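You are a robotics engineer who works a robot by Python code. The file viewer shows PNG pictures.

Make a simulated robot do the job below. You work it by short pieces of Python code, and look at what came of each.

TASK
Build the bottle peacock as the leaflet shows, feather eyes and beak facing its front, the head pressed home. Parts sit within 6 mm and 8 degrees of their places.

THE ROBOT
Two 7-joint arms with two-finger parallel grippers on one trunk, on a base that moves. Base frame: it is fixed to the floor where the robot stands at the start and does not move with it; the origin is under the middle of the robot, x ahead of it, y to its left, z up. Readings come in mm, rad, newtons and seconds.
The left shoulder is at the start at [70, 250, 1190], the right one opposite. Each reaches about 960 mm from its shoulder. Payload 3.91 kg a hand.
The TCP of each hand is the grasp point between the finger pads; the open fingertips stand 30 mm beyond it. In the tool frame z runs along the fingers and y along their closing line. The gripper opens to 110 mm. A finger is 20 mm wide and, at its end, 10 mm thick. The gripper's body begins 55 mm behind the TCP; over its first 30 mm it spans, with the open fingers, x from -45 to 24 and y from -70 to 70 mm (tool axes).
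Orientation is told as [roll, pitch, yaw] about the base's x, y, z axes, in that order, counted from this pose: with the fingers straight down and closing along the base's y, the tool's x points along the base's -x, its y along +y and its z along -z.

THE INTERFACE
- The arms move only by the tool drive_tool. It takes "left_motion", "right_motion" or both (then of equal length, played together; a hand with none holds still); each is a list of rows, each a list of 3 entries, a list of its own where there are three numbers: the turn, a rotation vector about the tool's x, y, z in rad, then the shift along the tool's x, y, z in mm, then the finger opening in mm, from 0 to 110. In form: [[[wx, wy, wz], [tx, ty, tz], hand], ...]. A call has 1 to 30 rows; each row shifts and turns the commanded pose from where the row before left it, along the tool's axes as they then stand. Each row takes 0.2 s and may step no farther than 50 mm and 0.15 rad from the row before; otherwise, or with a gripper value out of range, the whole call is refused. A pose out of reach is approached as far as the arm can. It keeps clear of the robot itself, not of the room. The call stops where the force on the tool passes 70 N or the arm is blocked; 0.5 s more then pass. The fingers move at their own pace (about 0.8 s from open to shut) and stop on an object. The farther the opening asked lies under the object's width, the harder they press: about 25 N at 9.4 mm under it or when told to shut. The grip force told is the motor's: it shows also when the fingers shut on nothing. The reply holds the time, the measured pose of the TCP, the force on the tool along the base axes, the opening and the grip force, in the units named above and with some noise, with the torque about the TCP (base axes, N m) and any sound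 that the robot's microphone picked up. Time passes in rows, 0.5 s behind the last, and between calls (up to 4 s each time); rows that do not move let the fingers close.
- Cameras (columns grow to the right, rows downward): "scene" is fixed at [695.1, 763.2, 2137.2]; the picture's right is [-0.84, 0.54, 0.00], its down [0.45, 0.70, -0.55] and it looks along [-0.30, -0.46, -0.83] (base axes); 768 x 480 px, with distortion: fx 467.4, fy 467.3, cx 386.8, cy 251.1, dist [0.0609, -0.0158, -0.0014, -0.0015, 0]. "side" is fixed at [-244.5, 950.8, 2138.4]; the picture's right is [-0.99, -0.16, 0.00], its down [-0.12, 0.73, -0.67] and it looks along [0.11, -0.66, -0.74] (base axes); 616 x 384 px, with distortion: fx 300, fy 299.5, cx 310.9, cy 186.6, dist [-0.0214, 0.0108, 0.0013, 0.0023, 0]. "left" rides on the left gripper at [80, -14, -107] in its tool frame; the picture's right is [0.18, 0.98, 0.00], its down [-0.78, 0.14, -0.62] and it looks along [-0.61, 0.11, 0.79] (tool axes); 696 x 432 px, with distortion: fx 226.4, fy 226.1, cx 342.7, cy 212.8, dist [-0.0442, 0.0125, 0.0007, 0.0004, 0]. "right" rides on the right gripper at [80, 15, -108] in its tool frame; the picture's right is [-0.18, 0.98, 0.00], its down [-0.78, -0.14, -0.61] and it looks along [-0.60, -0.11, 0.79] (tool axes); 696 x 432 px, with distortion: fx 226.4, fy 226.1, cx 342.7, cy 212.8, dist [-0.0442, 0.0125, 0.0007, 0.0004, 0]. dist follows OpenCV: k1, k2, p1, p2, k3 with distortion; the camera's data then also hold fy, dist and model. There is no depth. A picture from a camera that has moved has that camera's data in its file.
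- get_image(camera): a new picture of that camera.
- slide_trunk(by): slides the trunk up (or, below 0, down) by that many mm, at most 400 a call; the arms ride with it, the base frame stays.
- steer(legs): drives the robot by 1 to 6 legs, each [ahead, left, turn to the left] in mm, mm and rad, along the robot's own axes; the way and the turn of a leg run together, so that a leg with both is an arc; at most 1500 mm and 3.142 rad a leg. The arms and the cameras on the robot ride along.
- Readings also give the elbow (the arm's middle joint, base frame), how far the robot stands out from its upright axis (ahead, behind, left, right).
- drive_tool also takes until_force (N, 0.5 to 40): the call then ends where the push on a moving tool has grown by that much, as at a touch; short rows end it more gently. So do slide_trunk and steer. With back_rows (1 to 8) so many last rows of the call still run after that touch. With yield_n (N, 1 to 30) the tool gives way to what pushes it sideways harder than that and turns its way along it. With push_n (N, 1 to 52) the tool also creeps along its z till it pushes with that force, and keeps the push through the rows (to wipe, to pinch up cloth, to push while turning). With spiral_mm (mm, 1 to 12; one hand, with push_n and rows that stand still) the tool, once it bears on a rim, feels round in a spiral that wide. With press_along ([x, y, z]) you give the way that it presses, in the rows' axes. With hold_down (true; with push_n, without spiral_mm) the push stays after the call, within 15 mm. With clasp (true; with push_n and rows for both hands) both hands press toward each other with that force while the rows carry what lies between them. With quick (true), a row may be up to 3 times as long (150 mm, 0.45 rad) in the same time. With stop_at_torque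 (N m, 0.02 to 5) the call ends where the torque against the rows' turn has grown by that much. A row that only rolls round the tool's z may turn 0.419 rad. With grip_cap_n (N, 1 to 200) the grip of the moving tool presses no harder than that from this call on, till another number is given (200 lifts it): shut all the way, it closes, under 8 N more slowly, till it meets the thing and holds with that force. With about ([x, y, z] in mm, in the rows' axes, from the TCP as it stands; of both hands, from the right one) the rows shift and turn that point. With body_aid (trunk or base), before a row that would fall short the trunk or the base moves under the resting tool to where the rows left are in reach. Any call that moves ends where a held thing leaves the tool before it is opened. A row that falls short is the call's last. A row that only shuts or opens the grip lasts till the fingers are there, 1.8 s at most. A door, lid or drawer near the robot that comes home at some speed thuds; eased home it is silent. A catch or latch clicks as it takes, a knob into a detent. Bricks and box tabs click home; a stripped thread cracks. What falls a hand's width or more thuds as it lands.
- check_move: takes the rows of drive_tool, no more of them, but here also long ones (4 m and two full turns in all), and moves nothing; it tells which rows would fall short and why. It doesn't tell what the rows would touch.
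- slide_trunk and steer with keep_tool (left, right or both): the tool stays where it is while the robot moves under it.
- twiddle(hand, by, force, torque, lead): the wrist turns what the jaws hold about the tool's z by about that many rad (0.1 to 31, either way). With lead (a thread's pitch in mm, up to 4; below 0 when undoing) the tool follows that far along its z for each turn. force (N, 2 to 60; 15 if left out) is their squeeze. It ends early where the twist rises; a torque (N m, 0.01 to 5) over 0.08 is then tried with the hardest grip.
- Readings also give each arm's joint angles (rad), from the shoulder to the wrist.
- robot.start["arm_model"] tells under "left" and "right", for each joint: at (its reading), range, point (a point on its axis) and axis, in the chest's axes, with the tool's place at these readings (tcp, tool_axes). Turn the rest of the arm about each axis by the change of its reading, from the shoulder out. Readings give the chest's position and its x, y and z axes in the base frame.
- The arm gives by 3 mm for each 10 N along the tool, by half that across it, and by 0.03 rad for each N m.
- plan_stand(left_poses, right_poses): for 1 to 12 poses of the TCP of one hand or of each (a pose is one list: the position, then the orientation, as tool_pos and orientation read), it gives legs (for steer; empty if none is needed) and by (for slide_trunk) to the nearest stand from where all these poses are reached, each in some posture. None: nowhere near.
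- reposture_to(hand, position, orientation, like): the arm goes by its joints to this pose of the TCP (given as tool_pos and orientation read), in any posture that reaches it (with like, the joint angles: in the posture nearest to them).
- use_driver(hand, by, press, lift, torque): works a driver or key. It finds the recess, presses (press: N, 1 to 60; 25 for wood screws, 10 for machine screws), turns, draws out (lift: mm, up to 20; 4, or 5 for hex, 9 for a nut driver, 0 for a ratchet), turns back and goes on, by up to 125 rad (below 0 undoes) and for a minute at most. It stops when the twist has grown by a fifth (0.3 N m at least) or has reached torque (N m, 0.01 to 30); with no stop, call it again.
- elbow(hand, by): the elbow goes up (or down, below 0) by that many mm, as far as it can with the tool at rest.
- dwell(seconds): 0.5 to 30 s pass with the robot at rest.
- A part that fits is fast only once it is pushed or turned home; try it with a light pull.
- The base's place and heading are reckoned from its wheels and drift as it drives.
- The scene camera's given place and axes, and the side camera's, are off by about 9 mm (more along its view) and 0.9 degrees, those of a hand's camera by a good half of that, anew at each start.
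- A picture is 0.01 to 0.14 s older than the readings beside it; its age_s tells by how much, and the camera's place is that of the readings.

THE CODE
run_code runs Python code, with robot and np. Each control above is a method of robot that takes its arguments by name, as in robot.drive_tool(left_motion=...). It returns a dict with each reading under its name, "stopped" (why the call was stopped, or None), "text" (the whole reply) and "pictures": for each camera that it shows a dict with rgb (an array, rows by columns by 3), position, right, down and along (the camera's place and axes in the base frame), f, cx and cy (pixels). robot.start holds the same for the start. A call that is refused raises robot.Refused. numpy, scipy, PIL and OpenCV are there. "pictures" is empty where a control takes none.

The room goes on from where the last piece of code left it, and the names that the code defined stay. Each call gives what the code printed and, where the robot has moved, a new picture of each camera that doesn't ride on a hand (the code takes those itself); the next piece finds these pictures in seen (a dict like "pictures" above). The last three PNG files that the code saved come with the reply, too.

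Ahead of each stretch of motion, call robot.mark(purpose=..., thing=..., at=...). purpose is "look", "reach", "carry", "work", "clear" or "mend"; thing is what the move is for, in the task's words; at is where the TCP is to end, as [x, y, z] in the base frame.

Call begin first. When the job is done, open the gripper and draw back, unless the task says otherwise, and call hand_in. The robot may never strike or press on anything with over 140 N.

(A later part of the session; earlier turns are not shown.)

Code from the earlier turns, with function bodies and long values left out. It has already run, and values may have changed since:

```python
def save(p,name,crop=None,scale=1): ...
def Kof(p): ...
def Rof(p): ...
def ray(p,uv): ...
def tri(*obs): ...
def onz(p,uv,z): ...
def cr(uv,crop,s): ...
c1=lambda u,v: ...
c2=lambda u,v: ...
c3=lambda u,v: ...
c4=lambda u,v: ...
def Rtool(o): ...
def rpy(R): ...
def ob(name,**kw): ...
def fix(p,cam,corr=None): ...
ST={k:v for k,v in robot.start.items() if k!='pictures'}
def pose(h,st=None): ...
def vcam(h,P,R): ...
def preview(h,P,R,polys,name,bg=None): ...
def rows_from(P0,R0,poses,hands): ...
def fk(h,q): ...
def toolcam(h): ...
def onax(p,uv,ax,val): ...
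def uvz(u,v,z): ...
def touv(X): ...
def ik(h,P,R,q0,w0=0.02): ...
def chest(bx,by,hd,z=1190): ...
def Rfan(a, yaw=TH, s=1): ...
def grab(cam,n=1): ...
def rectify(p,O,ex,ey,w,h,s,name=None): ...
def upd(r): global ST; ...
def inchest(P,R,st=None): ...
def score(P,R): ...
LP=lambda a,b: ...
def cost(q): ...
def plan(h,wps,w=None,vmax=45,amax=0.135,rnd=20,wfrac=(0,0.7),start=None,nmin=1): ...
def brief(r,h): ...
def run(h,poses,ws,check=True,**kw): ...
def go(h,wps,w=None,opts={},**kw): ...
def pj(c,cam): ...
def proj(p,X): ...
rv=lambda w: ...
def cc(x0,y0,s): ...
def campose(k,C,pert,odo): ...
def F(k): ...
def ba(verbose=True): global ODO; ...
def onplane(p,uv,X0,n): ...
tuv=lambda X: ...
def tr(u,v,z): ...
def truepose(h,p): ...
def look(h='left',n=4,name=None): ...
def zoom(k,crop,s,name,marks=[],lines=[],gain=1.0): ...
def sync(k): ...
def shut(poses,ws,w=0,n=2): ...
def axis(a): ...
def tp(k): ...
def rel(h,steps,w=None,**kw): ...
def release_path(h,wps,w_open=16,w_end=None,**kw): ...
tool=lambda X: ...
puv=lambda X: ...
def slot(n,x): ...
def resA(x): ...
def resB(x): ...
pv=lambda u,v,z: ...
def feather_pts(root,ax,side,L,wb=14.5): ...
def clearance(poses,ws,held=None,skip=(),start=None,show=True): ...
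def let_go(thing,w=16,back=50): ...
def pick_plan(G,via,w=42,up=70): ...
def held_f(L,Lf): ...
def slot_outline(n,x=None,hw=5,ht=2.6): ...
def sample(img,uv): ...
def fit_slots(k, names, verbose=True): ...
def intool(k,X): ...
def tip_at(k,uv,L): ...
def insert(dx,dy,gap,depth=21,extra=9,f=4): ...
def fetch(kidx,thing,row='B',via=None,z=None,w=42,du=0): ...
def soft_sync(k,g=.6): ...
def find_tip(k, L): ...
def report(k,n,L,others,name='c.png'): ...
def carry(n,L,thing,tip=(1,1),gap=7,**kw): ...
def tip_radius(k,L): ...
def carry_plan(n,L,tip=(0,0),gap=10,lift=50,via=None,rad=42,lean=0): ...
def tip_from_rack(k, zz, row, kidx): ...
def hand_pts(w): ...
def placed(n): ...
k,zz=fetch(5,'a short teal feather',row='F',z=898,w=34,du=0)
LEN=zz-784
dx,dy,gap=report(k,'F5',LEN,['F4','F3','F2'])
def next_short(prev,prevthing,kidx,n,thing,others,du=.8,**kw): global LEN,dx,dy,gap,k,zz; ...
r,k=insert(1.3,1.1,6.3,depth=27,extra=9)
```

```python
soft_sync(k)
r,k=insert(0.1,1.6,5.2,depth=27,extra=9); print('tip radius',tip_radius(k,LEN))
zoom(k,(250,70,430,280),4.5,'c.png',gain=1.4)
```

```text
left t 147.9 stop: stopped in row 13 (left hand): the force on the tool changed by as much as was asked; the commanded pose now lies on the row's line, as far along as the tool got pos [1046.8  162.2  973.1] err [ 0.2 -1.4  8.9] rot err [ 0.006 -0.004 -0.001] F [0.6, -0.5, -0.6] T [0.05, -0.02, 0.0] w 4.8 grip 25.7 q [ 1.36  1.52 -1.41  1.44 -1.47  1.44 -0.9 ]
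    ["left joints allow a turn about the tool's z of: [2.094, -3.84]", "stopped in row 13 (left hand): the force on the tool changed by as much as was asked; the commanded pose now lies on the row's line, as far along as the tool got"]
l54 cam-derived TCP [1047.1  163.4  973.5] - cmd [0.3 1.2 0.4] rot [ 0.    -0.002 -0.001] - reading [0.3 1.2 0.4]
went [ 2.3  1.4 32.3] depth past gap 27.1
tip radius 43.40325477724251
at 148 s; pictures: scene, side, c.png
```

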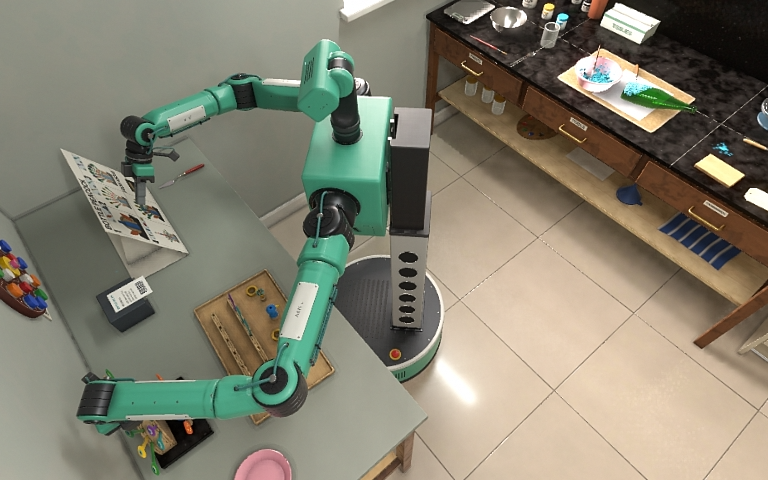

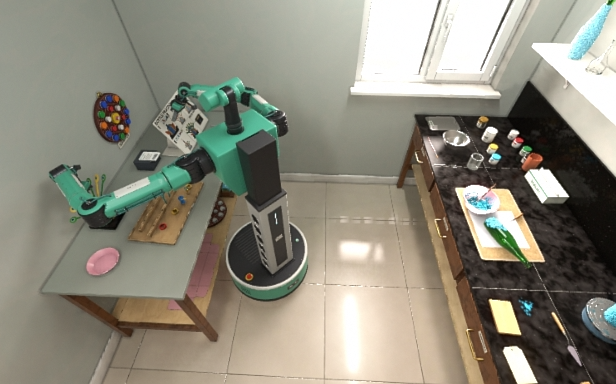

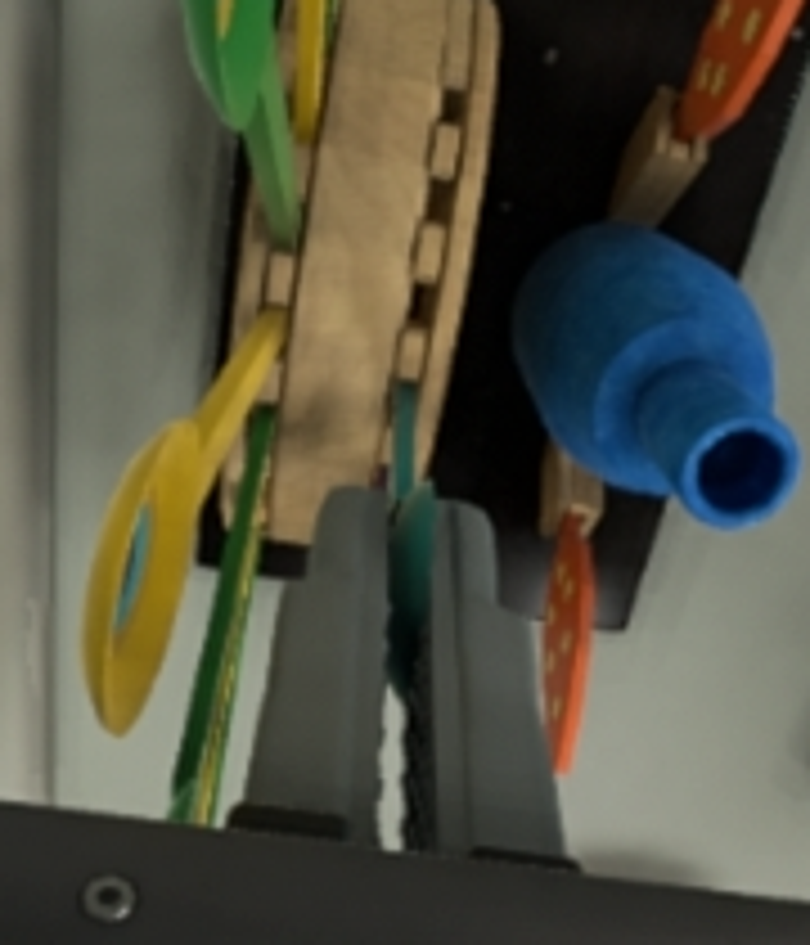

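```python
next_short('F3','a short teal feather',3,'F2','a short teal feather',['F1','F0'],du=0,lean=.008)
```

```text
left t 149.4 stop: None pos [1044.6  169.4 1018.7] err [-1.6 -1.9  2.2] rot err [-0.001  0.001 -0.003] F [0.2, -0.4, 1.1] T [0.01, -0.01, 0.0] w 12.5 grip 0.1 q [ 1.41  1.54 -1.34  1.43 -1.47  1.54 -0.9 ]
    ["left joints allow a turn about the tool's z of: [2.094, -3.84]"]
l55 cam-derived TCP [1046.   171.2 1017.7] - cmd [-0.2 -0.1  1.2] rot [-0.001 -0.002  0.001] - reading [ 1.4  1.8 -1. ]
clear {('hand', 'pB4'): (10.5, 0), ('hand', 'pB3'): (9.7, 0), ('hand', 'pF3'): (13.5, 0)}
left t 152.8 stop: None pos [745.2  27.7 900.4] err [0.6 0.7 1.9] rot err [0.004 0.004 0.002] F [-0.1, 0.0, 1.5] T [-0.03, 0.0, -0.02] w 4.6 grip 25.1 q [ 1.17  1.56 -1.51  2.39 -1.82  1.35  0.01]
    ["left joints allow a turn about the tool's z of: [2.967, -2.967]"]
l56 cam-derived TCP [746.3  27.8 900. ] - cmd [1.7 0.8 1.5] rot [0.005 0.004 0.001] - reading [ 1.1  0.1 -0.4]
grasp z 900.1813441667905
tx -2.3999999999999924
clear {('hand', 'pB3'): (12.2, 11), ('hand', 'pB2'): (11.3, 11), ('held', 'bottle'): (19.4, 9), ('held', 'arch'): (5.9, 11), ('held', 'racks'): (1.1, 0)}
left t 155.6 stop: None pos [1053.3  111.6 1006.1] err [ 0.4 -0.7 -1. ] rot err [0.    0.002 0.001] F [0.0, -0.1, -0.5] T [0.01, 0.0, -0.01] w 4.6 grip 24.7 q [ 1.42  1.34 -1.35  1.42 -1.71  1.75 -0.73]
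    ["left joints allow a turn about the tool's z of: [2.269, -3.665]"]
l57 cam-derived TCP [1052.8  112.3 1005.5] - cmd [-0.1  0.  -1.6] rot [ 0.    -0.001  0.001] - reading [-0.5  0.7 -0.6]
{'F1': ([-0.25, 0.44], np.float64(0.87)), 'F0': ([-0.36, 0.02], np.float64(0.85))}
slot in tool [ -2.9    0.67 120.57] tip -1.8 1.98 116.1813441667905 => dx -1.10 dy -1.32 gap 4.4
at 156 s; pictures: scene, side, a.png, l.png, c.png
```

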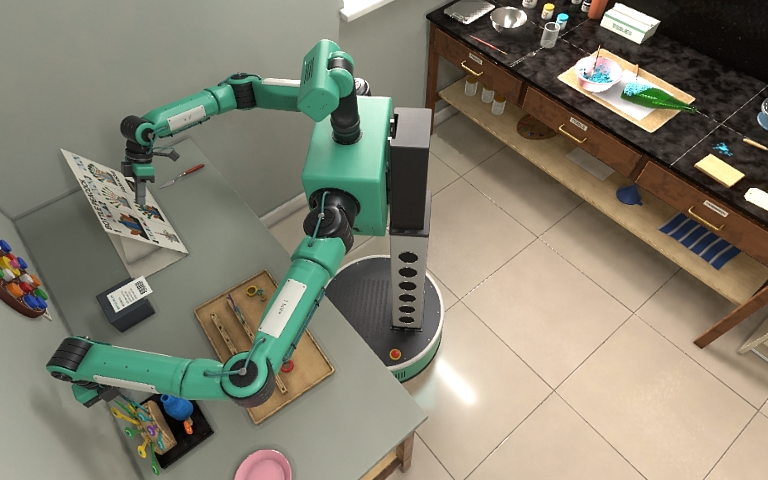

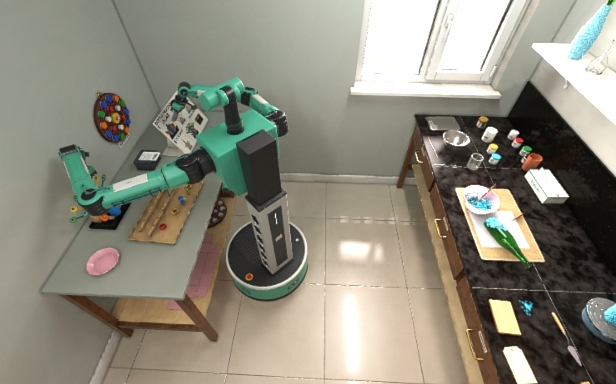

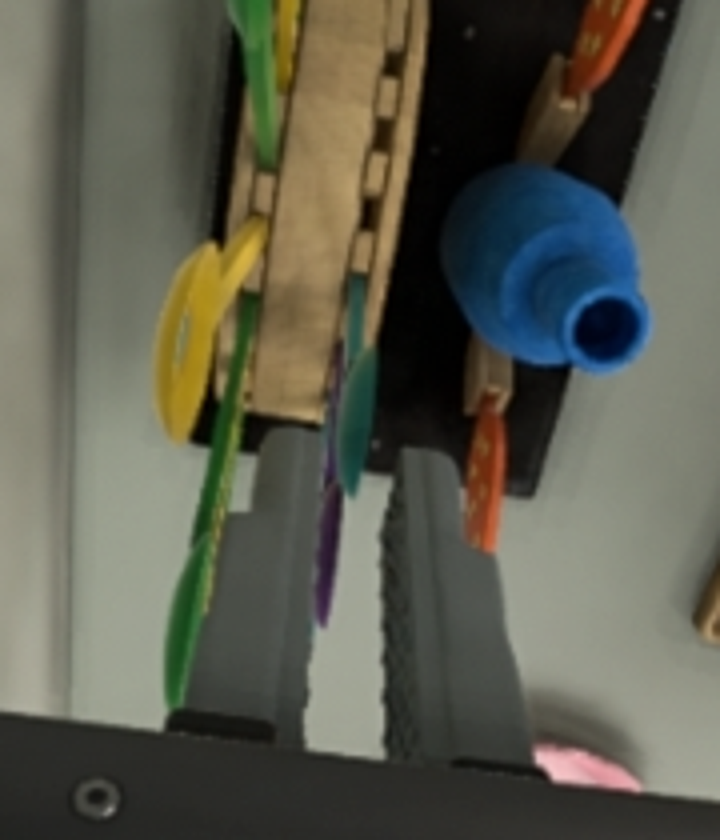

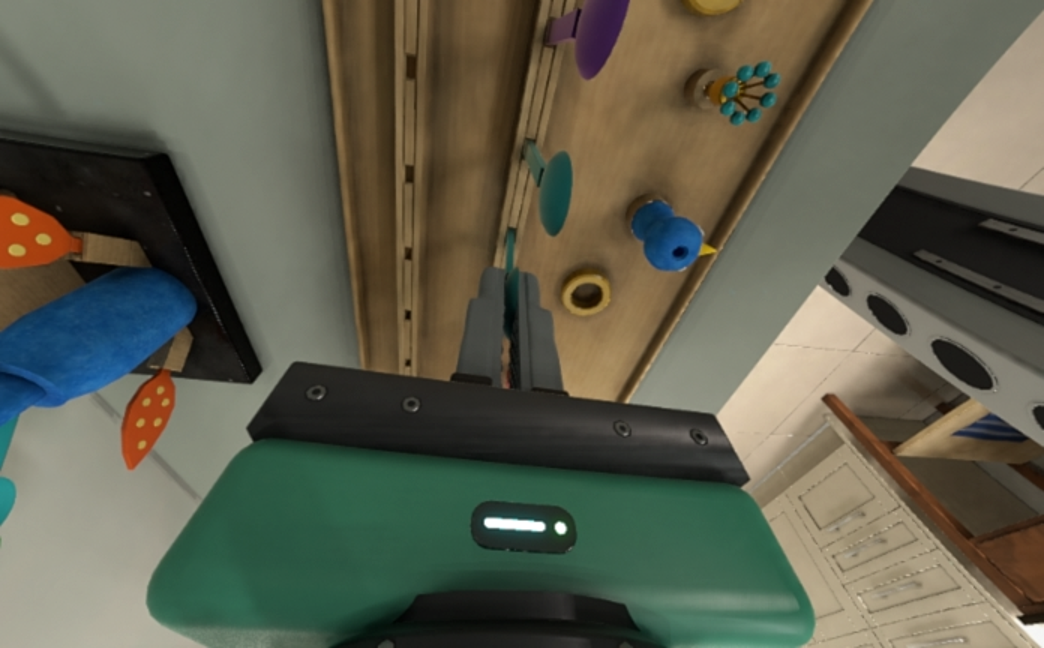

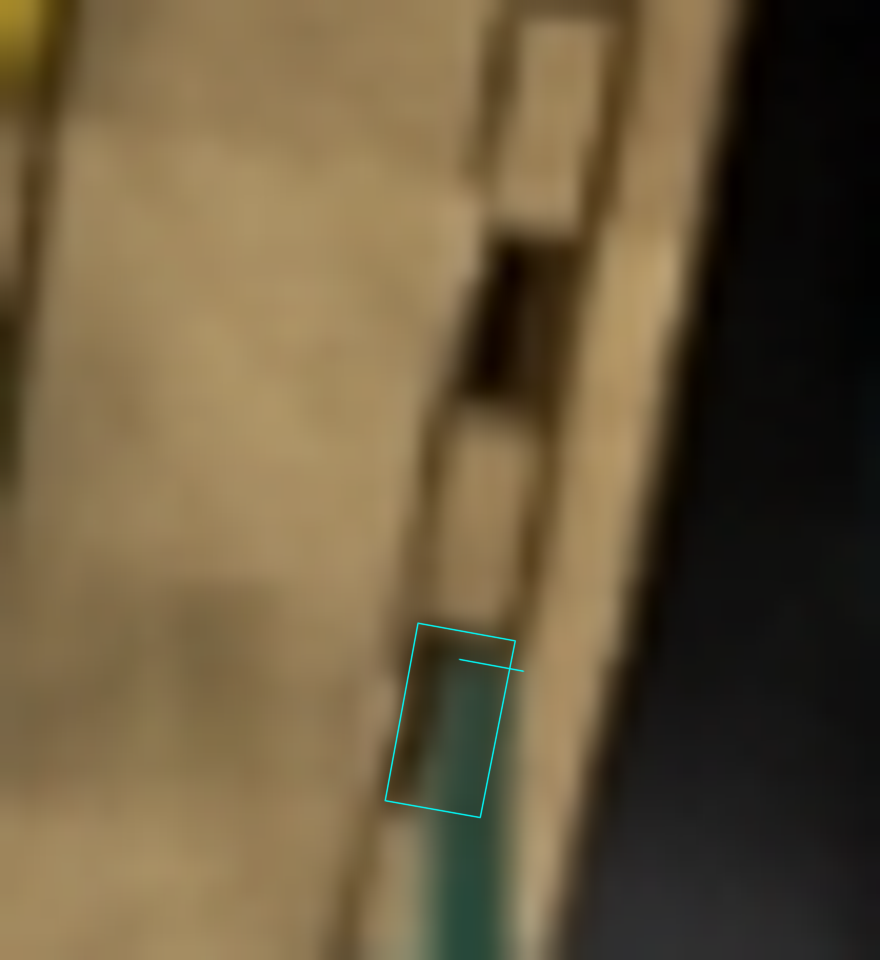

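```python
soft_sync(k)
r,k=insert(-1.3,-1.0,4.6,depth=27,extra=9); print('tip radius',tip_radius(k,LEN))
zoom(k,(250,70,430,280),4.5,'c.png',gain=1.4)
```

```text
left t 158.8 stop: stopped in row 14 (left hand): the force on the tool changed by as much as was asked; the commanded pose now lies on the row's line, as far along as the tool got pos [1052.1  118.1  973.7] err [-0.8 -1.2  7.4] rot err [ 0.007 -0.001  0.   ] F [-0.7, 1.5, 1.9] T [0.09, 0.01, 0.0] w 4.6 grip 25.1 q [ 1.36  1.35 -1.36  1.42 -1.71  1.68 -0.73]
    ["left joints allow a turn about the tool's z of: [2.269, -3.665]", "stopped in row 14 (left hand): the force on the tool changed by as much as was asked; the commanded pose now lies on the row's line, as far along as the tool got"]
l58 cam-derived TCP [1052.2  117.   975.2] - cmd [ 0.1 -1.1  1.5] rot [-0.002 -0.     0.   ] - reading [ 0.1 -1.1  1.5]
went [-0.8  0.  32.4] depth past gap 27.8
tip radius 42.99457142830618
at 159 s; pictures: scene, side, c.png
```

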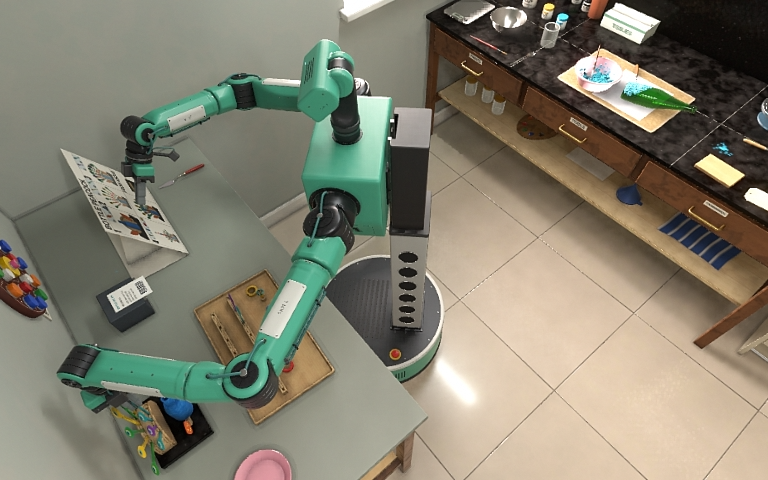

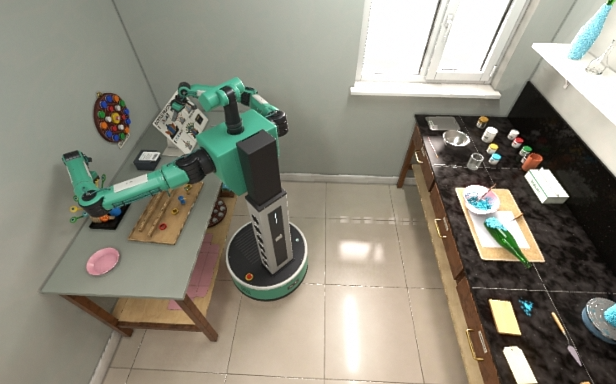

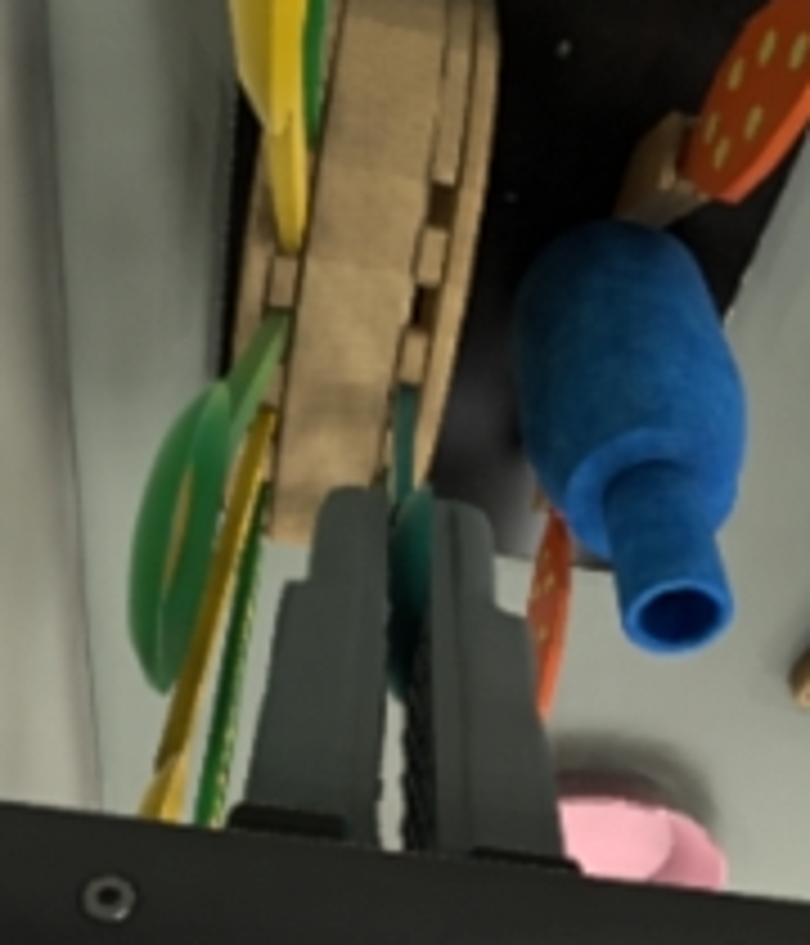

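```python
next_short('F2','a short teal feather',1,'F1','a short purple feather',['F0'],du=-.8)
```

```text
left t 160.3 stop: None pos [1053.8  111.6 1017.4] err [-0.4 -0.2 -0.6] rot err [ 0.005 -0.001  0.   ] F [-0.4, 0.5, 0.0] T [0.02, 0.02, -0.01] w 12.7 grip 0.0 q [ 1.42  1.34 -1.32  1.42 -1.72  1.78 -0.73]
    ["left joints allow a turn about the tool's z of: [2.269, -3.665]"]
l59 cam-derived TCP [1053.2  110.8 1018.4] - cmd [-0.9 -1.   0.3] rot [ 0.002 -0.001  0.   ] - reading [-0.6 -0.8  1. ]
clear {('hand', 'pB3'): (10.2, 0), ('hand', 'pB2'): (7.8, 0), ('hand', 'pF2'): (14.7, 0)}
left t 164.0 stop: None pos [749.5 -76.4 900.3] err [0.4 0.7 1.8] rot err [ 0.    -0.005  0.001] F [-0.1, -0.9, -0.6] T [-0.01, -0.03, 0.0] w 4.6 grip 25.0 q [ 1.18  1.23 -1.44  2.29 -1.84  1.47  0.21]
    ["left joints allow a turn about the tool's z of: [3.142, -2.793]"]
l60 cam-derived TCP [749.2 -76.9 899.1] - cmd [0.2 0.2 0.6] rot [-0.002 -0.005 -0.001] - reading [-0.3 -0.5 -1.2]
grasp z 899.6963413767879
tx -2.1999999999999913
clear {('hand', 'pB2'): (12.9, 11), ('hand', 'pB1'): (12.1, 11), ('held', 'arch'): (5.5, 11), ('held', 'racks'): (1.4, 0)}
left t 166.9 stop: None pos [1055.7   59.2  990.1] err [-2.  -0.5 -0. ] rot err [-0.002  0.005 -0.001] F [-0.7, 0.6, -0.3] T [-0.02, -0.01, 0.04] w 4.6 grip 25.4 q [ 1.49  1.14 -1.52  1.34 -1.85  1.9  -0.63]
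    ["left joints allow a turn about the tool's z of: [2.269, -3.665]"]
l61 cam-derived TCP [1057.4   60.1  988.5] - cmd [-0.2  0.4 -1.6] rot [-0.005  0.004  0.001] - reading [ 1.7  0.9 -1.6]
{'F0': ([-0.12, 0.8], np.float64(0.86))}
slot in tool [ -3.13  -0.56 120.08] tip -1.8 2.12 115.69634137678793 => dx -1.33 dy -2.68 gap 4.4
at 167 s; pictures: scene, side, a.png, l.png, c.png
```

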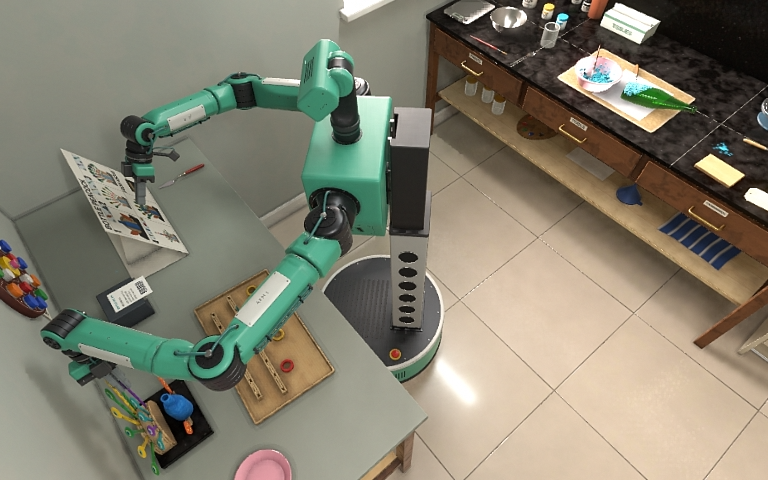

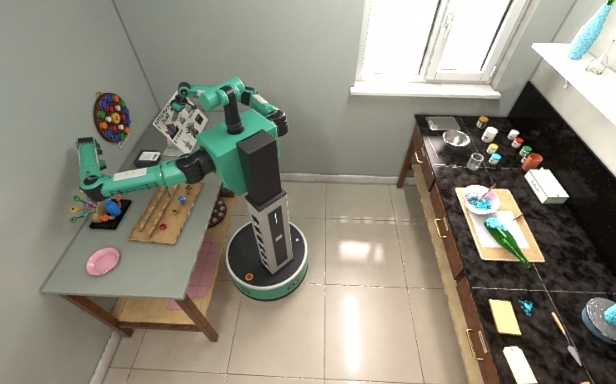

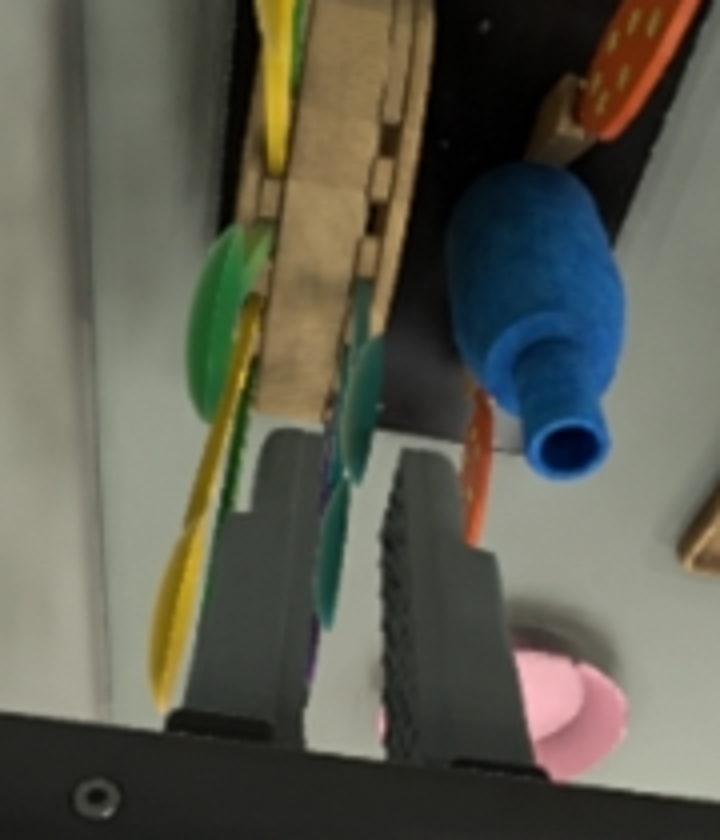

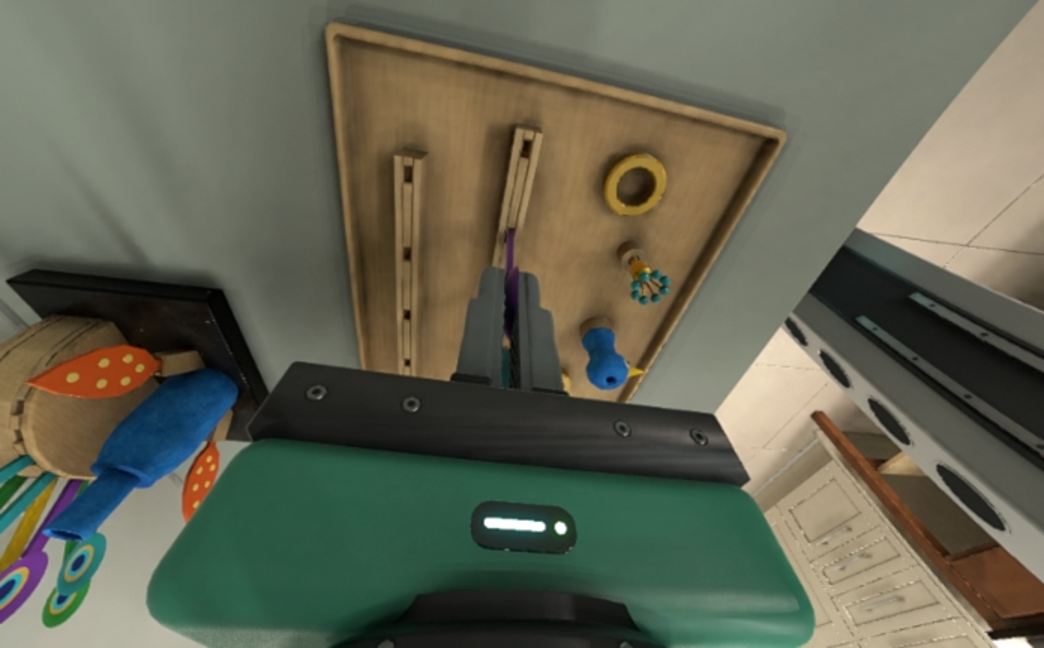

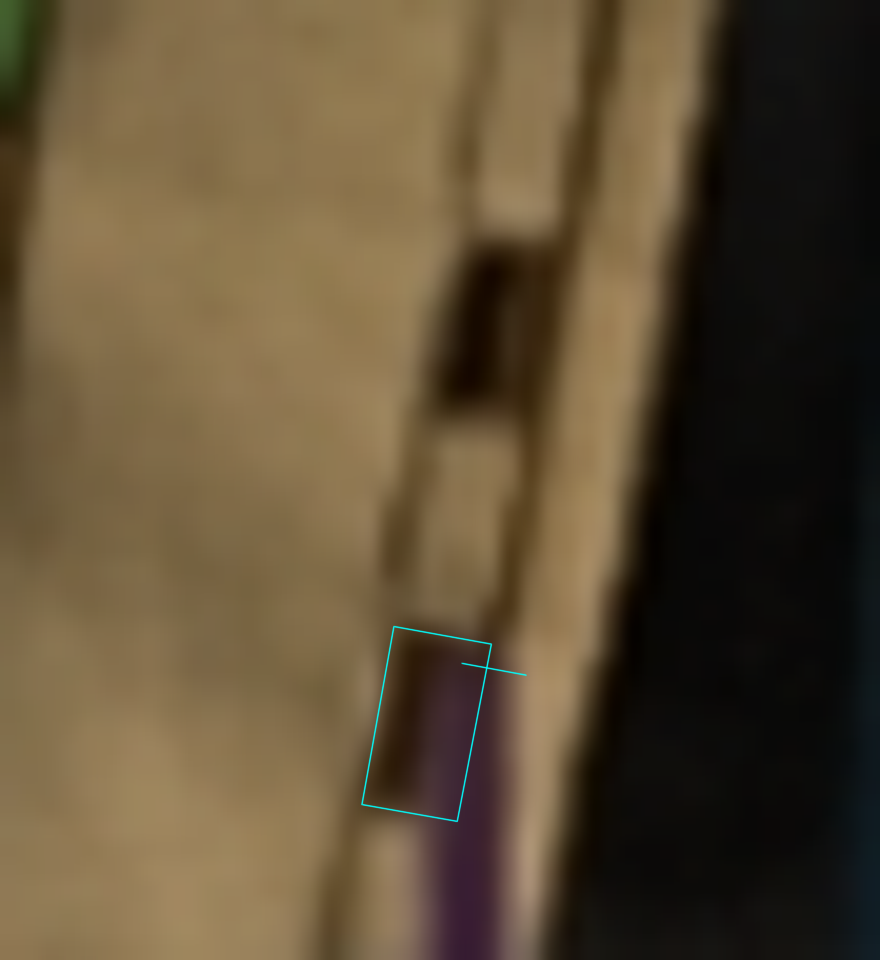

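```python
soft_sync(k)
r=rel('left',[(-1.7,-1.7,2.2)]); k=look(); dx,dy,gap=report(k,'F1',LEN,['F0'])
```

```text
left t 167.9 stop: None pos [1057.8   60.4  988.4] err [-0.6 -1.9  0. ] rot err [-0.002  0.003 -0.001] F [0.0, 0.8, -0.2] T [0.03, 0.02, 0.01] w 4.6 grip 25.4 q [ 1.49  1.14 -1.52  1.34 -1.85  1.9  -0.64]
    ["left joints allow a turn about the tool's z of: [2.269, -3.665]"]
l62 cam-derived TCP [1057.6   61.9  988.2] - cmd [-0.8 -0.4 -0.2] rot [-0.003  0.005  0.001] - reading [-0.2  1.5 -0.2]
{'F0': ([-1.11, -0.21], np.float64(0.85))}
slot in tool [ -2.61   0.61 119.04] tip -1.6 2.82 115.69634137678793 => dx -1.01 dy -2.20 gap 3.3
at 168 s; pictures: scene, side, c.png
```

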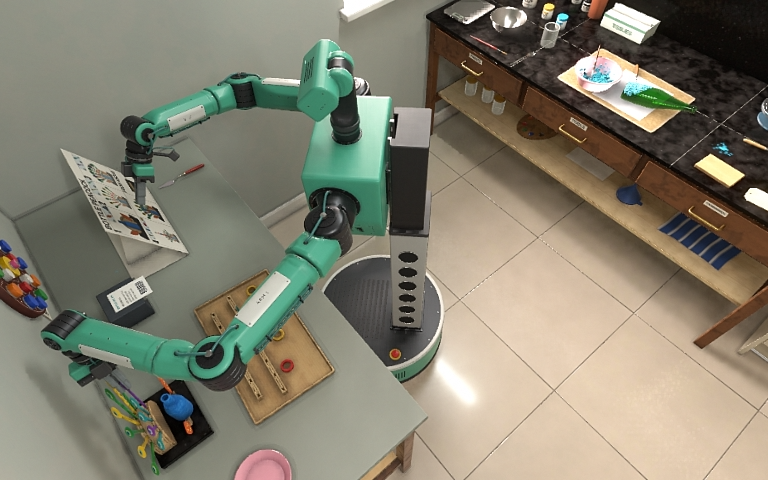

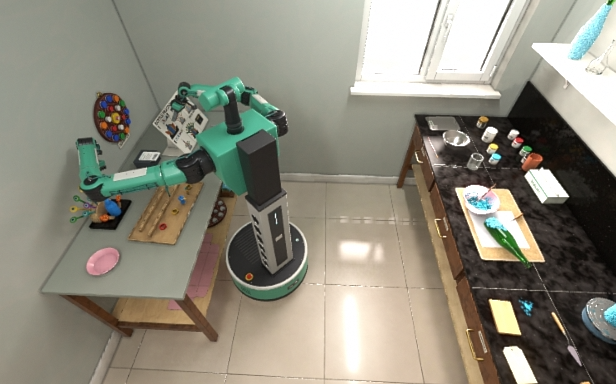

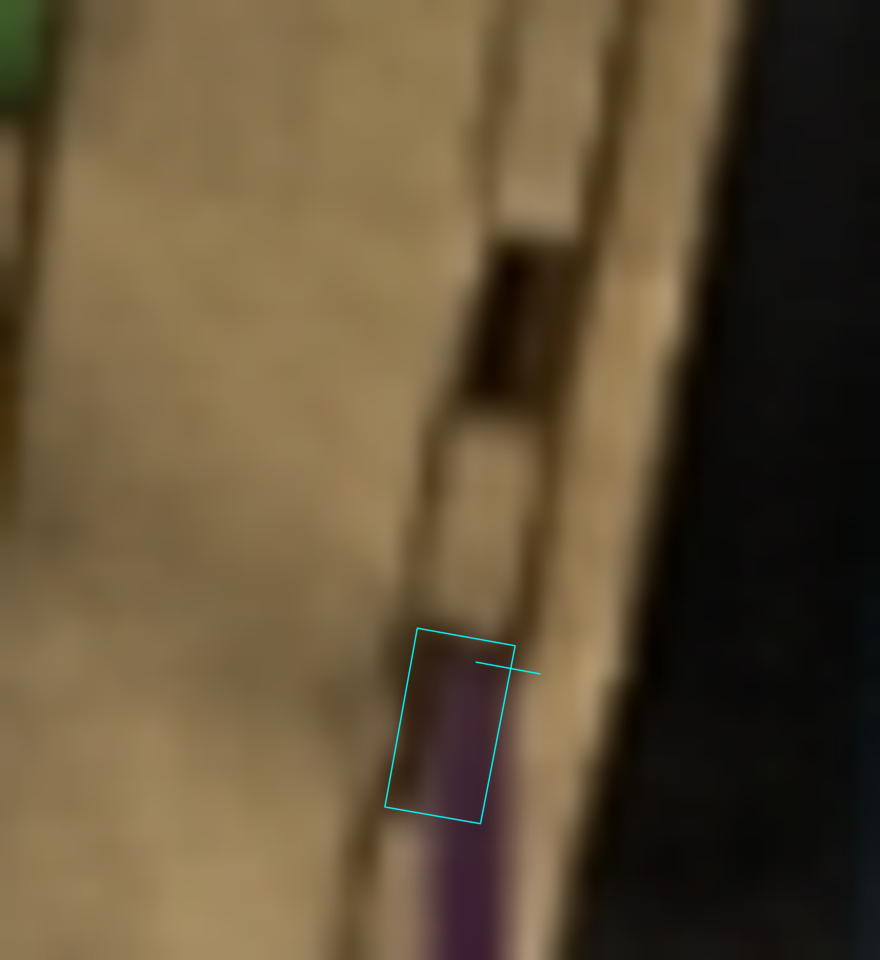

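```python
r,k=insert(-1.0,-.6,3.0,depth=27,extra=9); print('tip radius',tip_radius(k,LEN))
zoom(k,(250,70,430,280),4.5,'c.png',gain=1.4)
```

```text
left t 171.0 stop: stopped in row 13 (left hand): the force on the tool changed by as much as was asked; the commanded pose now lies on the row's line, as far along as the tool got pos [1058.    73.4  960.3] err [ 0.9 -6.2  6.9] rot err [0.002 0.005 0.004] F [0.3, 0.3, 2.1] T [0.13, 0.06, -0.01] w 4.6 grip 25.3 q [ 1.45  1.16 -1.53  1.34 -1.86  1.85 -0.64]
    ["left joints allow a turn about the tool's z of: [2.269, -3.665]", "stopped in row 13 (left hand): the force on the tool changed by as much as was asked; the commanded pose now lies on the row's line, as far along as the tool got"]
l63 cam-derived TCP [1057.    75.1  961.5] - cmd [-1.   1.7  1.2] rot [ 0.    -0.002 -0.004] - reading [-1.   1.7  1.2]
went [ 0.7 -0.4 29.9] depth past gap 26.9
tip radius 43.49418932666229
at 171 s; pictures: scene, side, c.png
```

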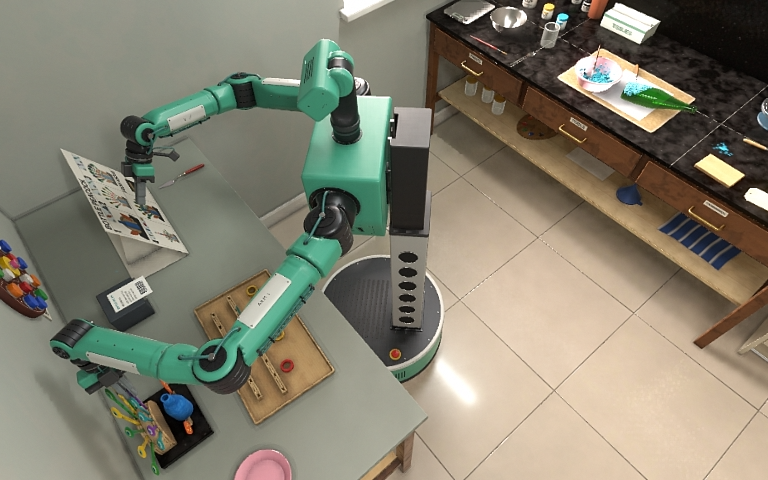

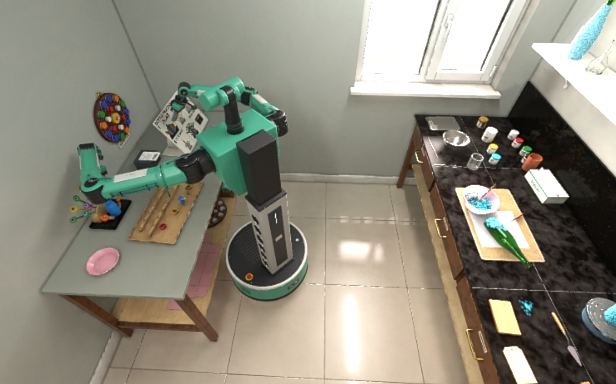

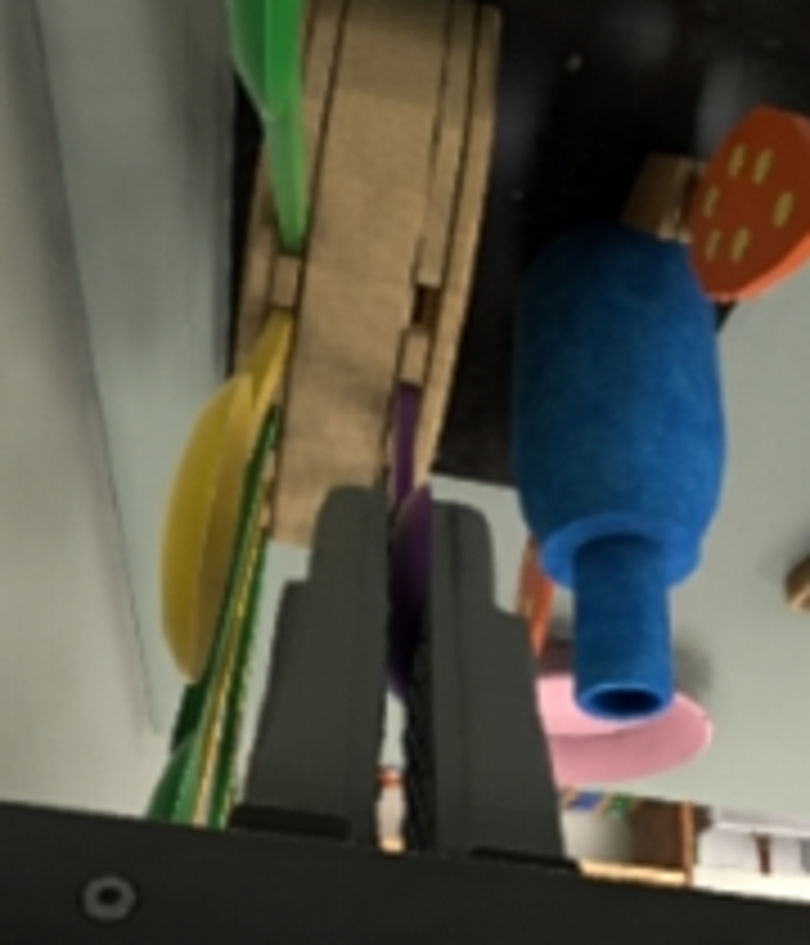

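```python
next_short('F1','a short purple feather',2,'F0','a short teal feather',['F0'],du=-.5)
zoom(k,(250,70,430,280),4.5,'a.png',gain=1.4)
```

```text
left t 172.3 stop: None pos [1058.4   55.6 1000.8] err [-1.2 -1.8 -0.7] rot err [0.001 0.001 0.002] F [-0.7, -1.2, -0.4] T [0.03, -0.03, 0.02] w 12.5 grip 0.1 q [ 1.5   1.13 -1.5   1.34 -1.86  1.93 -0.64]
    ["left joints allow a turn about the tool's z of: [2.269, -3.665]"]
l64 cam-derived TCP [1057.5   56.4 1001.1] - cmd [-2.1 -1.  -0.4] rot [ 0.    -0.001  0.001] - reading [-0.9  0.8  0.3]
clear {('hand', 'pB2'): (9.9, 0), ('hand', 'pB1'): (9.3, 0), ('hand', 'pF1'): (14.6, 0)}
left t 175.8 stop: None pos [747.  -25.1 897.2] err [ 0.3 -0.  -1.3] rot err [ 0.001 -0.001 -0.003] F [1.2, -0.4, -0.5] T [0.02, 0.01, -0.03] w 4.5 grip 25.0 q [ 1.2   1.39 -1.52  2.35 -1.84  1.4   0.12]
    ["left joints allow a turn about the tool's z of: [3.142, -2.793]"]
l65 cam-derived TCP [746.1 -25.  896.9] - cmd [-0.6  0.1 -1.6] rot [-0.    -0.002 -0.004] - reading [-0.9  0.1 -0.3]
grasp z 897.0305245176671
tx -2.3999999999999924
clear {('hand', 'pB1'): (13.0, 10), ('hand', 'pB0'): (12.1, 10), ('held', 'arch'): (5.7, 10), ('held', 'racks'): (1.9, 0)}
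left t 178.5 stop: None pos [1063.    14.4  958.3] err [ 0.6 -1.1  1.4] rot err [-0.003  0.002 -0.002] F [0.1, -0.1, -0.4] T [-0.02, 0.0, -0.04] w 4.5 grip 24.4 q [ 1.67  0.89 -2.    1.17 -1.75  1.89 -0.57]
    ["left joints allow a turn about the tool's z of: [2.443, -3.491]"]
l66 cam-derived TCP [1062.6   14.3  958.6] - cmd [ 0.2 -1.2  1.7] rot [-0.004  0.002 -0.003] - reading [-0.4 -0.1  0.3]
{'F0': ([-1.63, -1.7], np.float64(0.7))}
slot in tool [ -2.68   1.03 121.05] tip -1.4 0.98 113.03052451766712 => dx -1.28 dy 0.05 gap 8.0
at 178 s; pictures: scene, side, l.png, c.png, a.png
```

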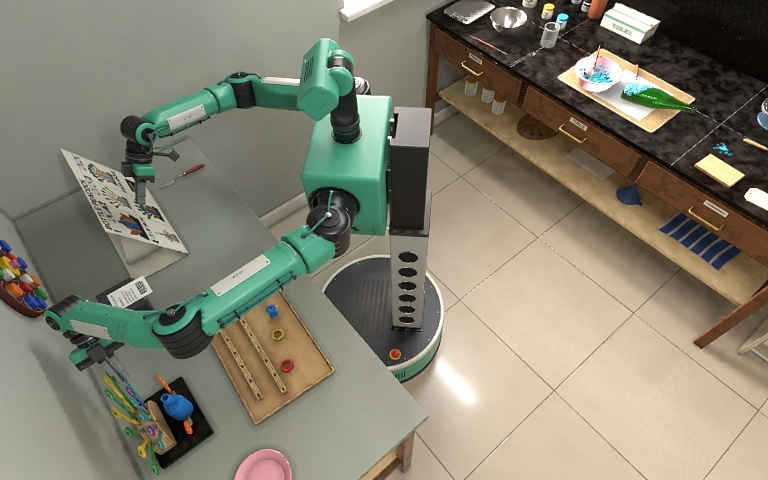

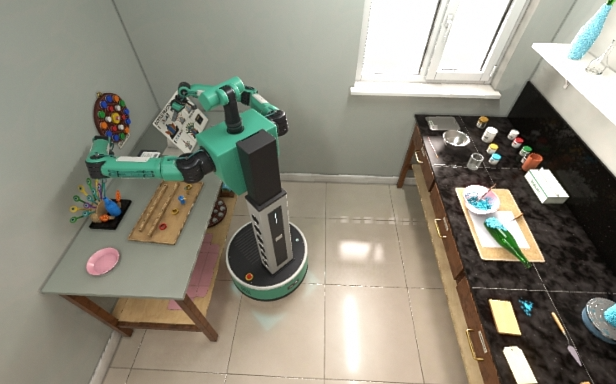

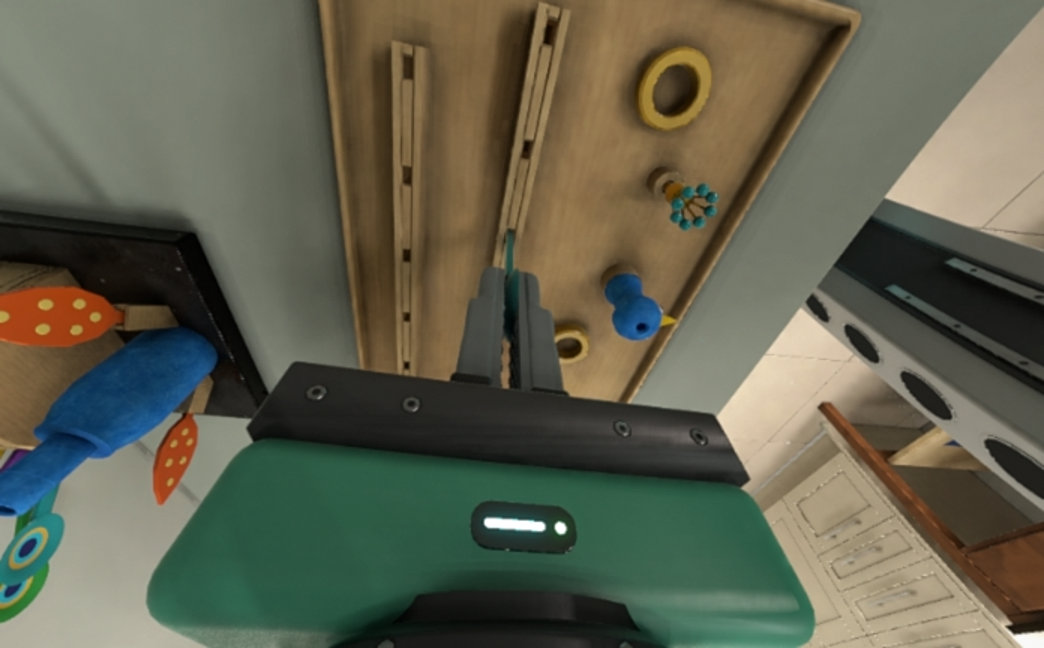

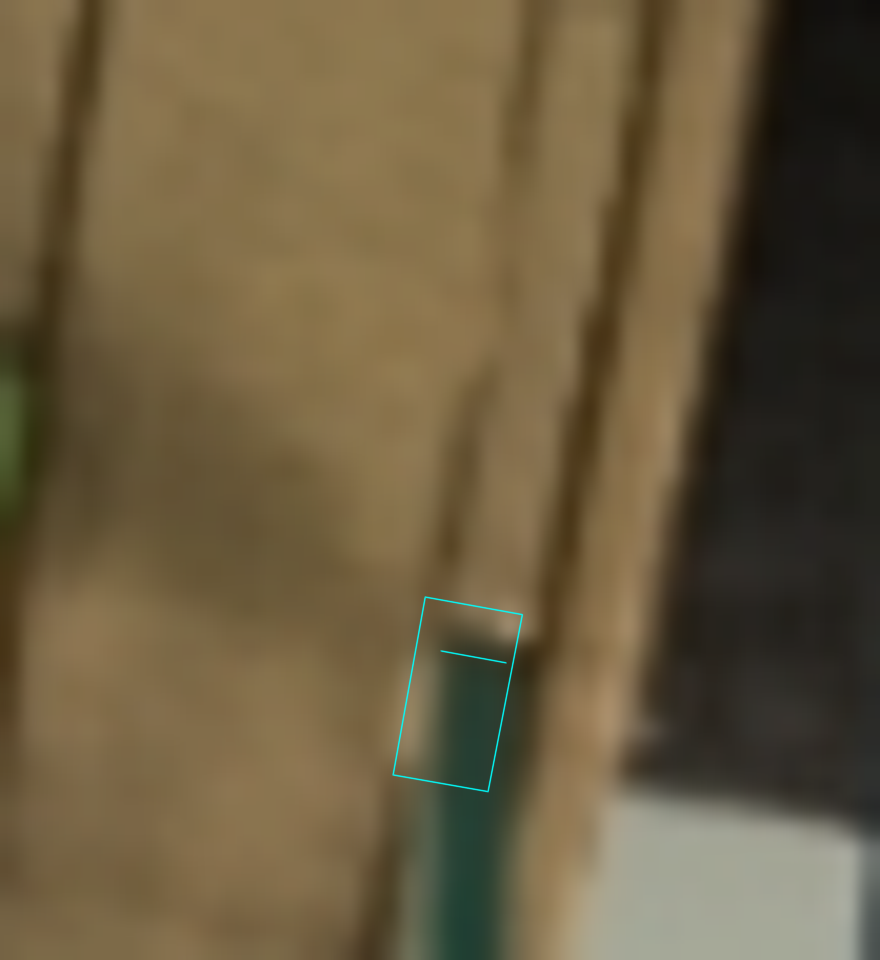

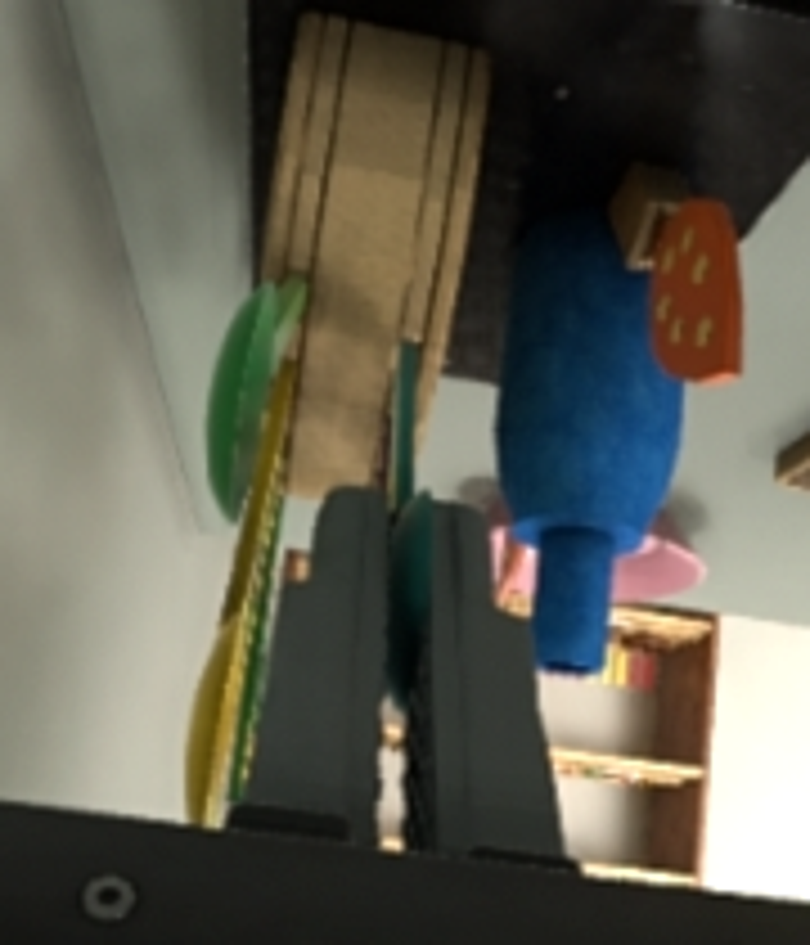

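```python
soft_sync(k)
r=rel('left',[(-2.2,.7,2.4),(-1.2,.35,2.4)]); k=look(); dx,dy,gap=report(k,'F0',LEN,[])
```

```text
left t 179.3 stop: None pos [1060.8   21.1  955.6] err [-0.2  0.7 -0.9] rot err [-0.001  0.001 -0.001] F [0.8, 0.0, 0.3] T [0.02, 0.02, 0.0] w 4.5 grip 24.4 q [ 1.67  0.91 -2.    1.19 -1.75  1.89 -0.56]
    ["left joints allow a turn about the tool's z of: [2.443, -3.491]"]
l67 cam-derived TCP [1060.2   20.7  956.8] - cmd [-0.8  0.3  0.3] rot [-0.001  0.002 -0.002] - reading [-0.6 -0.4  1.2]
{}
slot in tool [  1.35  -0.69 115.33] tip -1.4 2.08 113.03052451766712 => dx 2.75 dy -2.77 gap 2.3
at 179 s; pictures: scene, side, c.png
```

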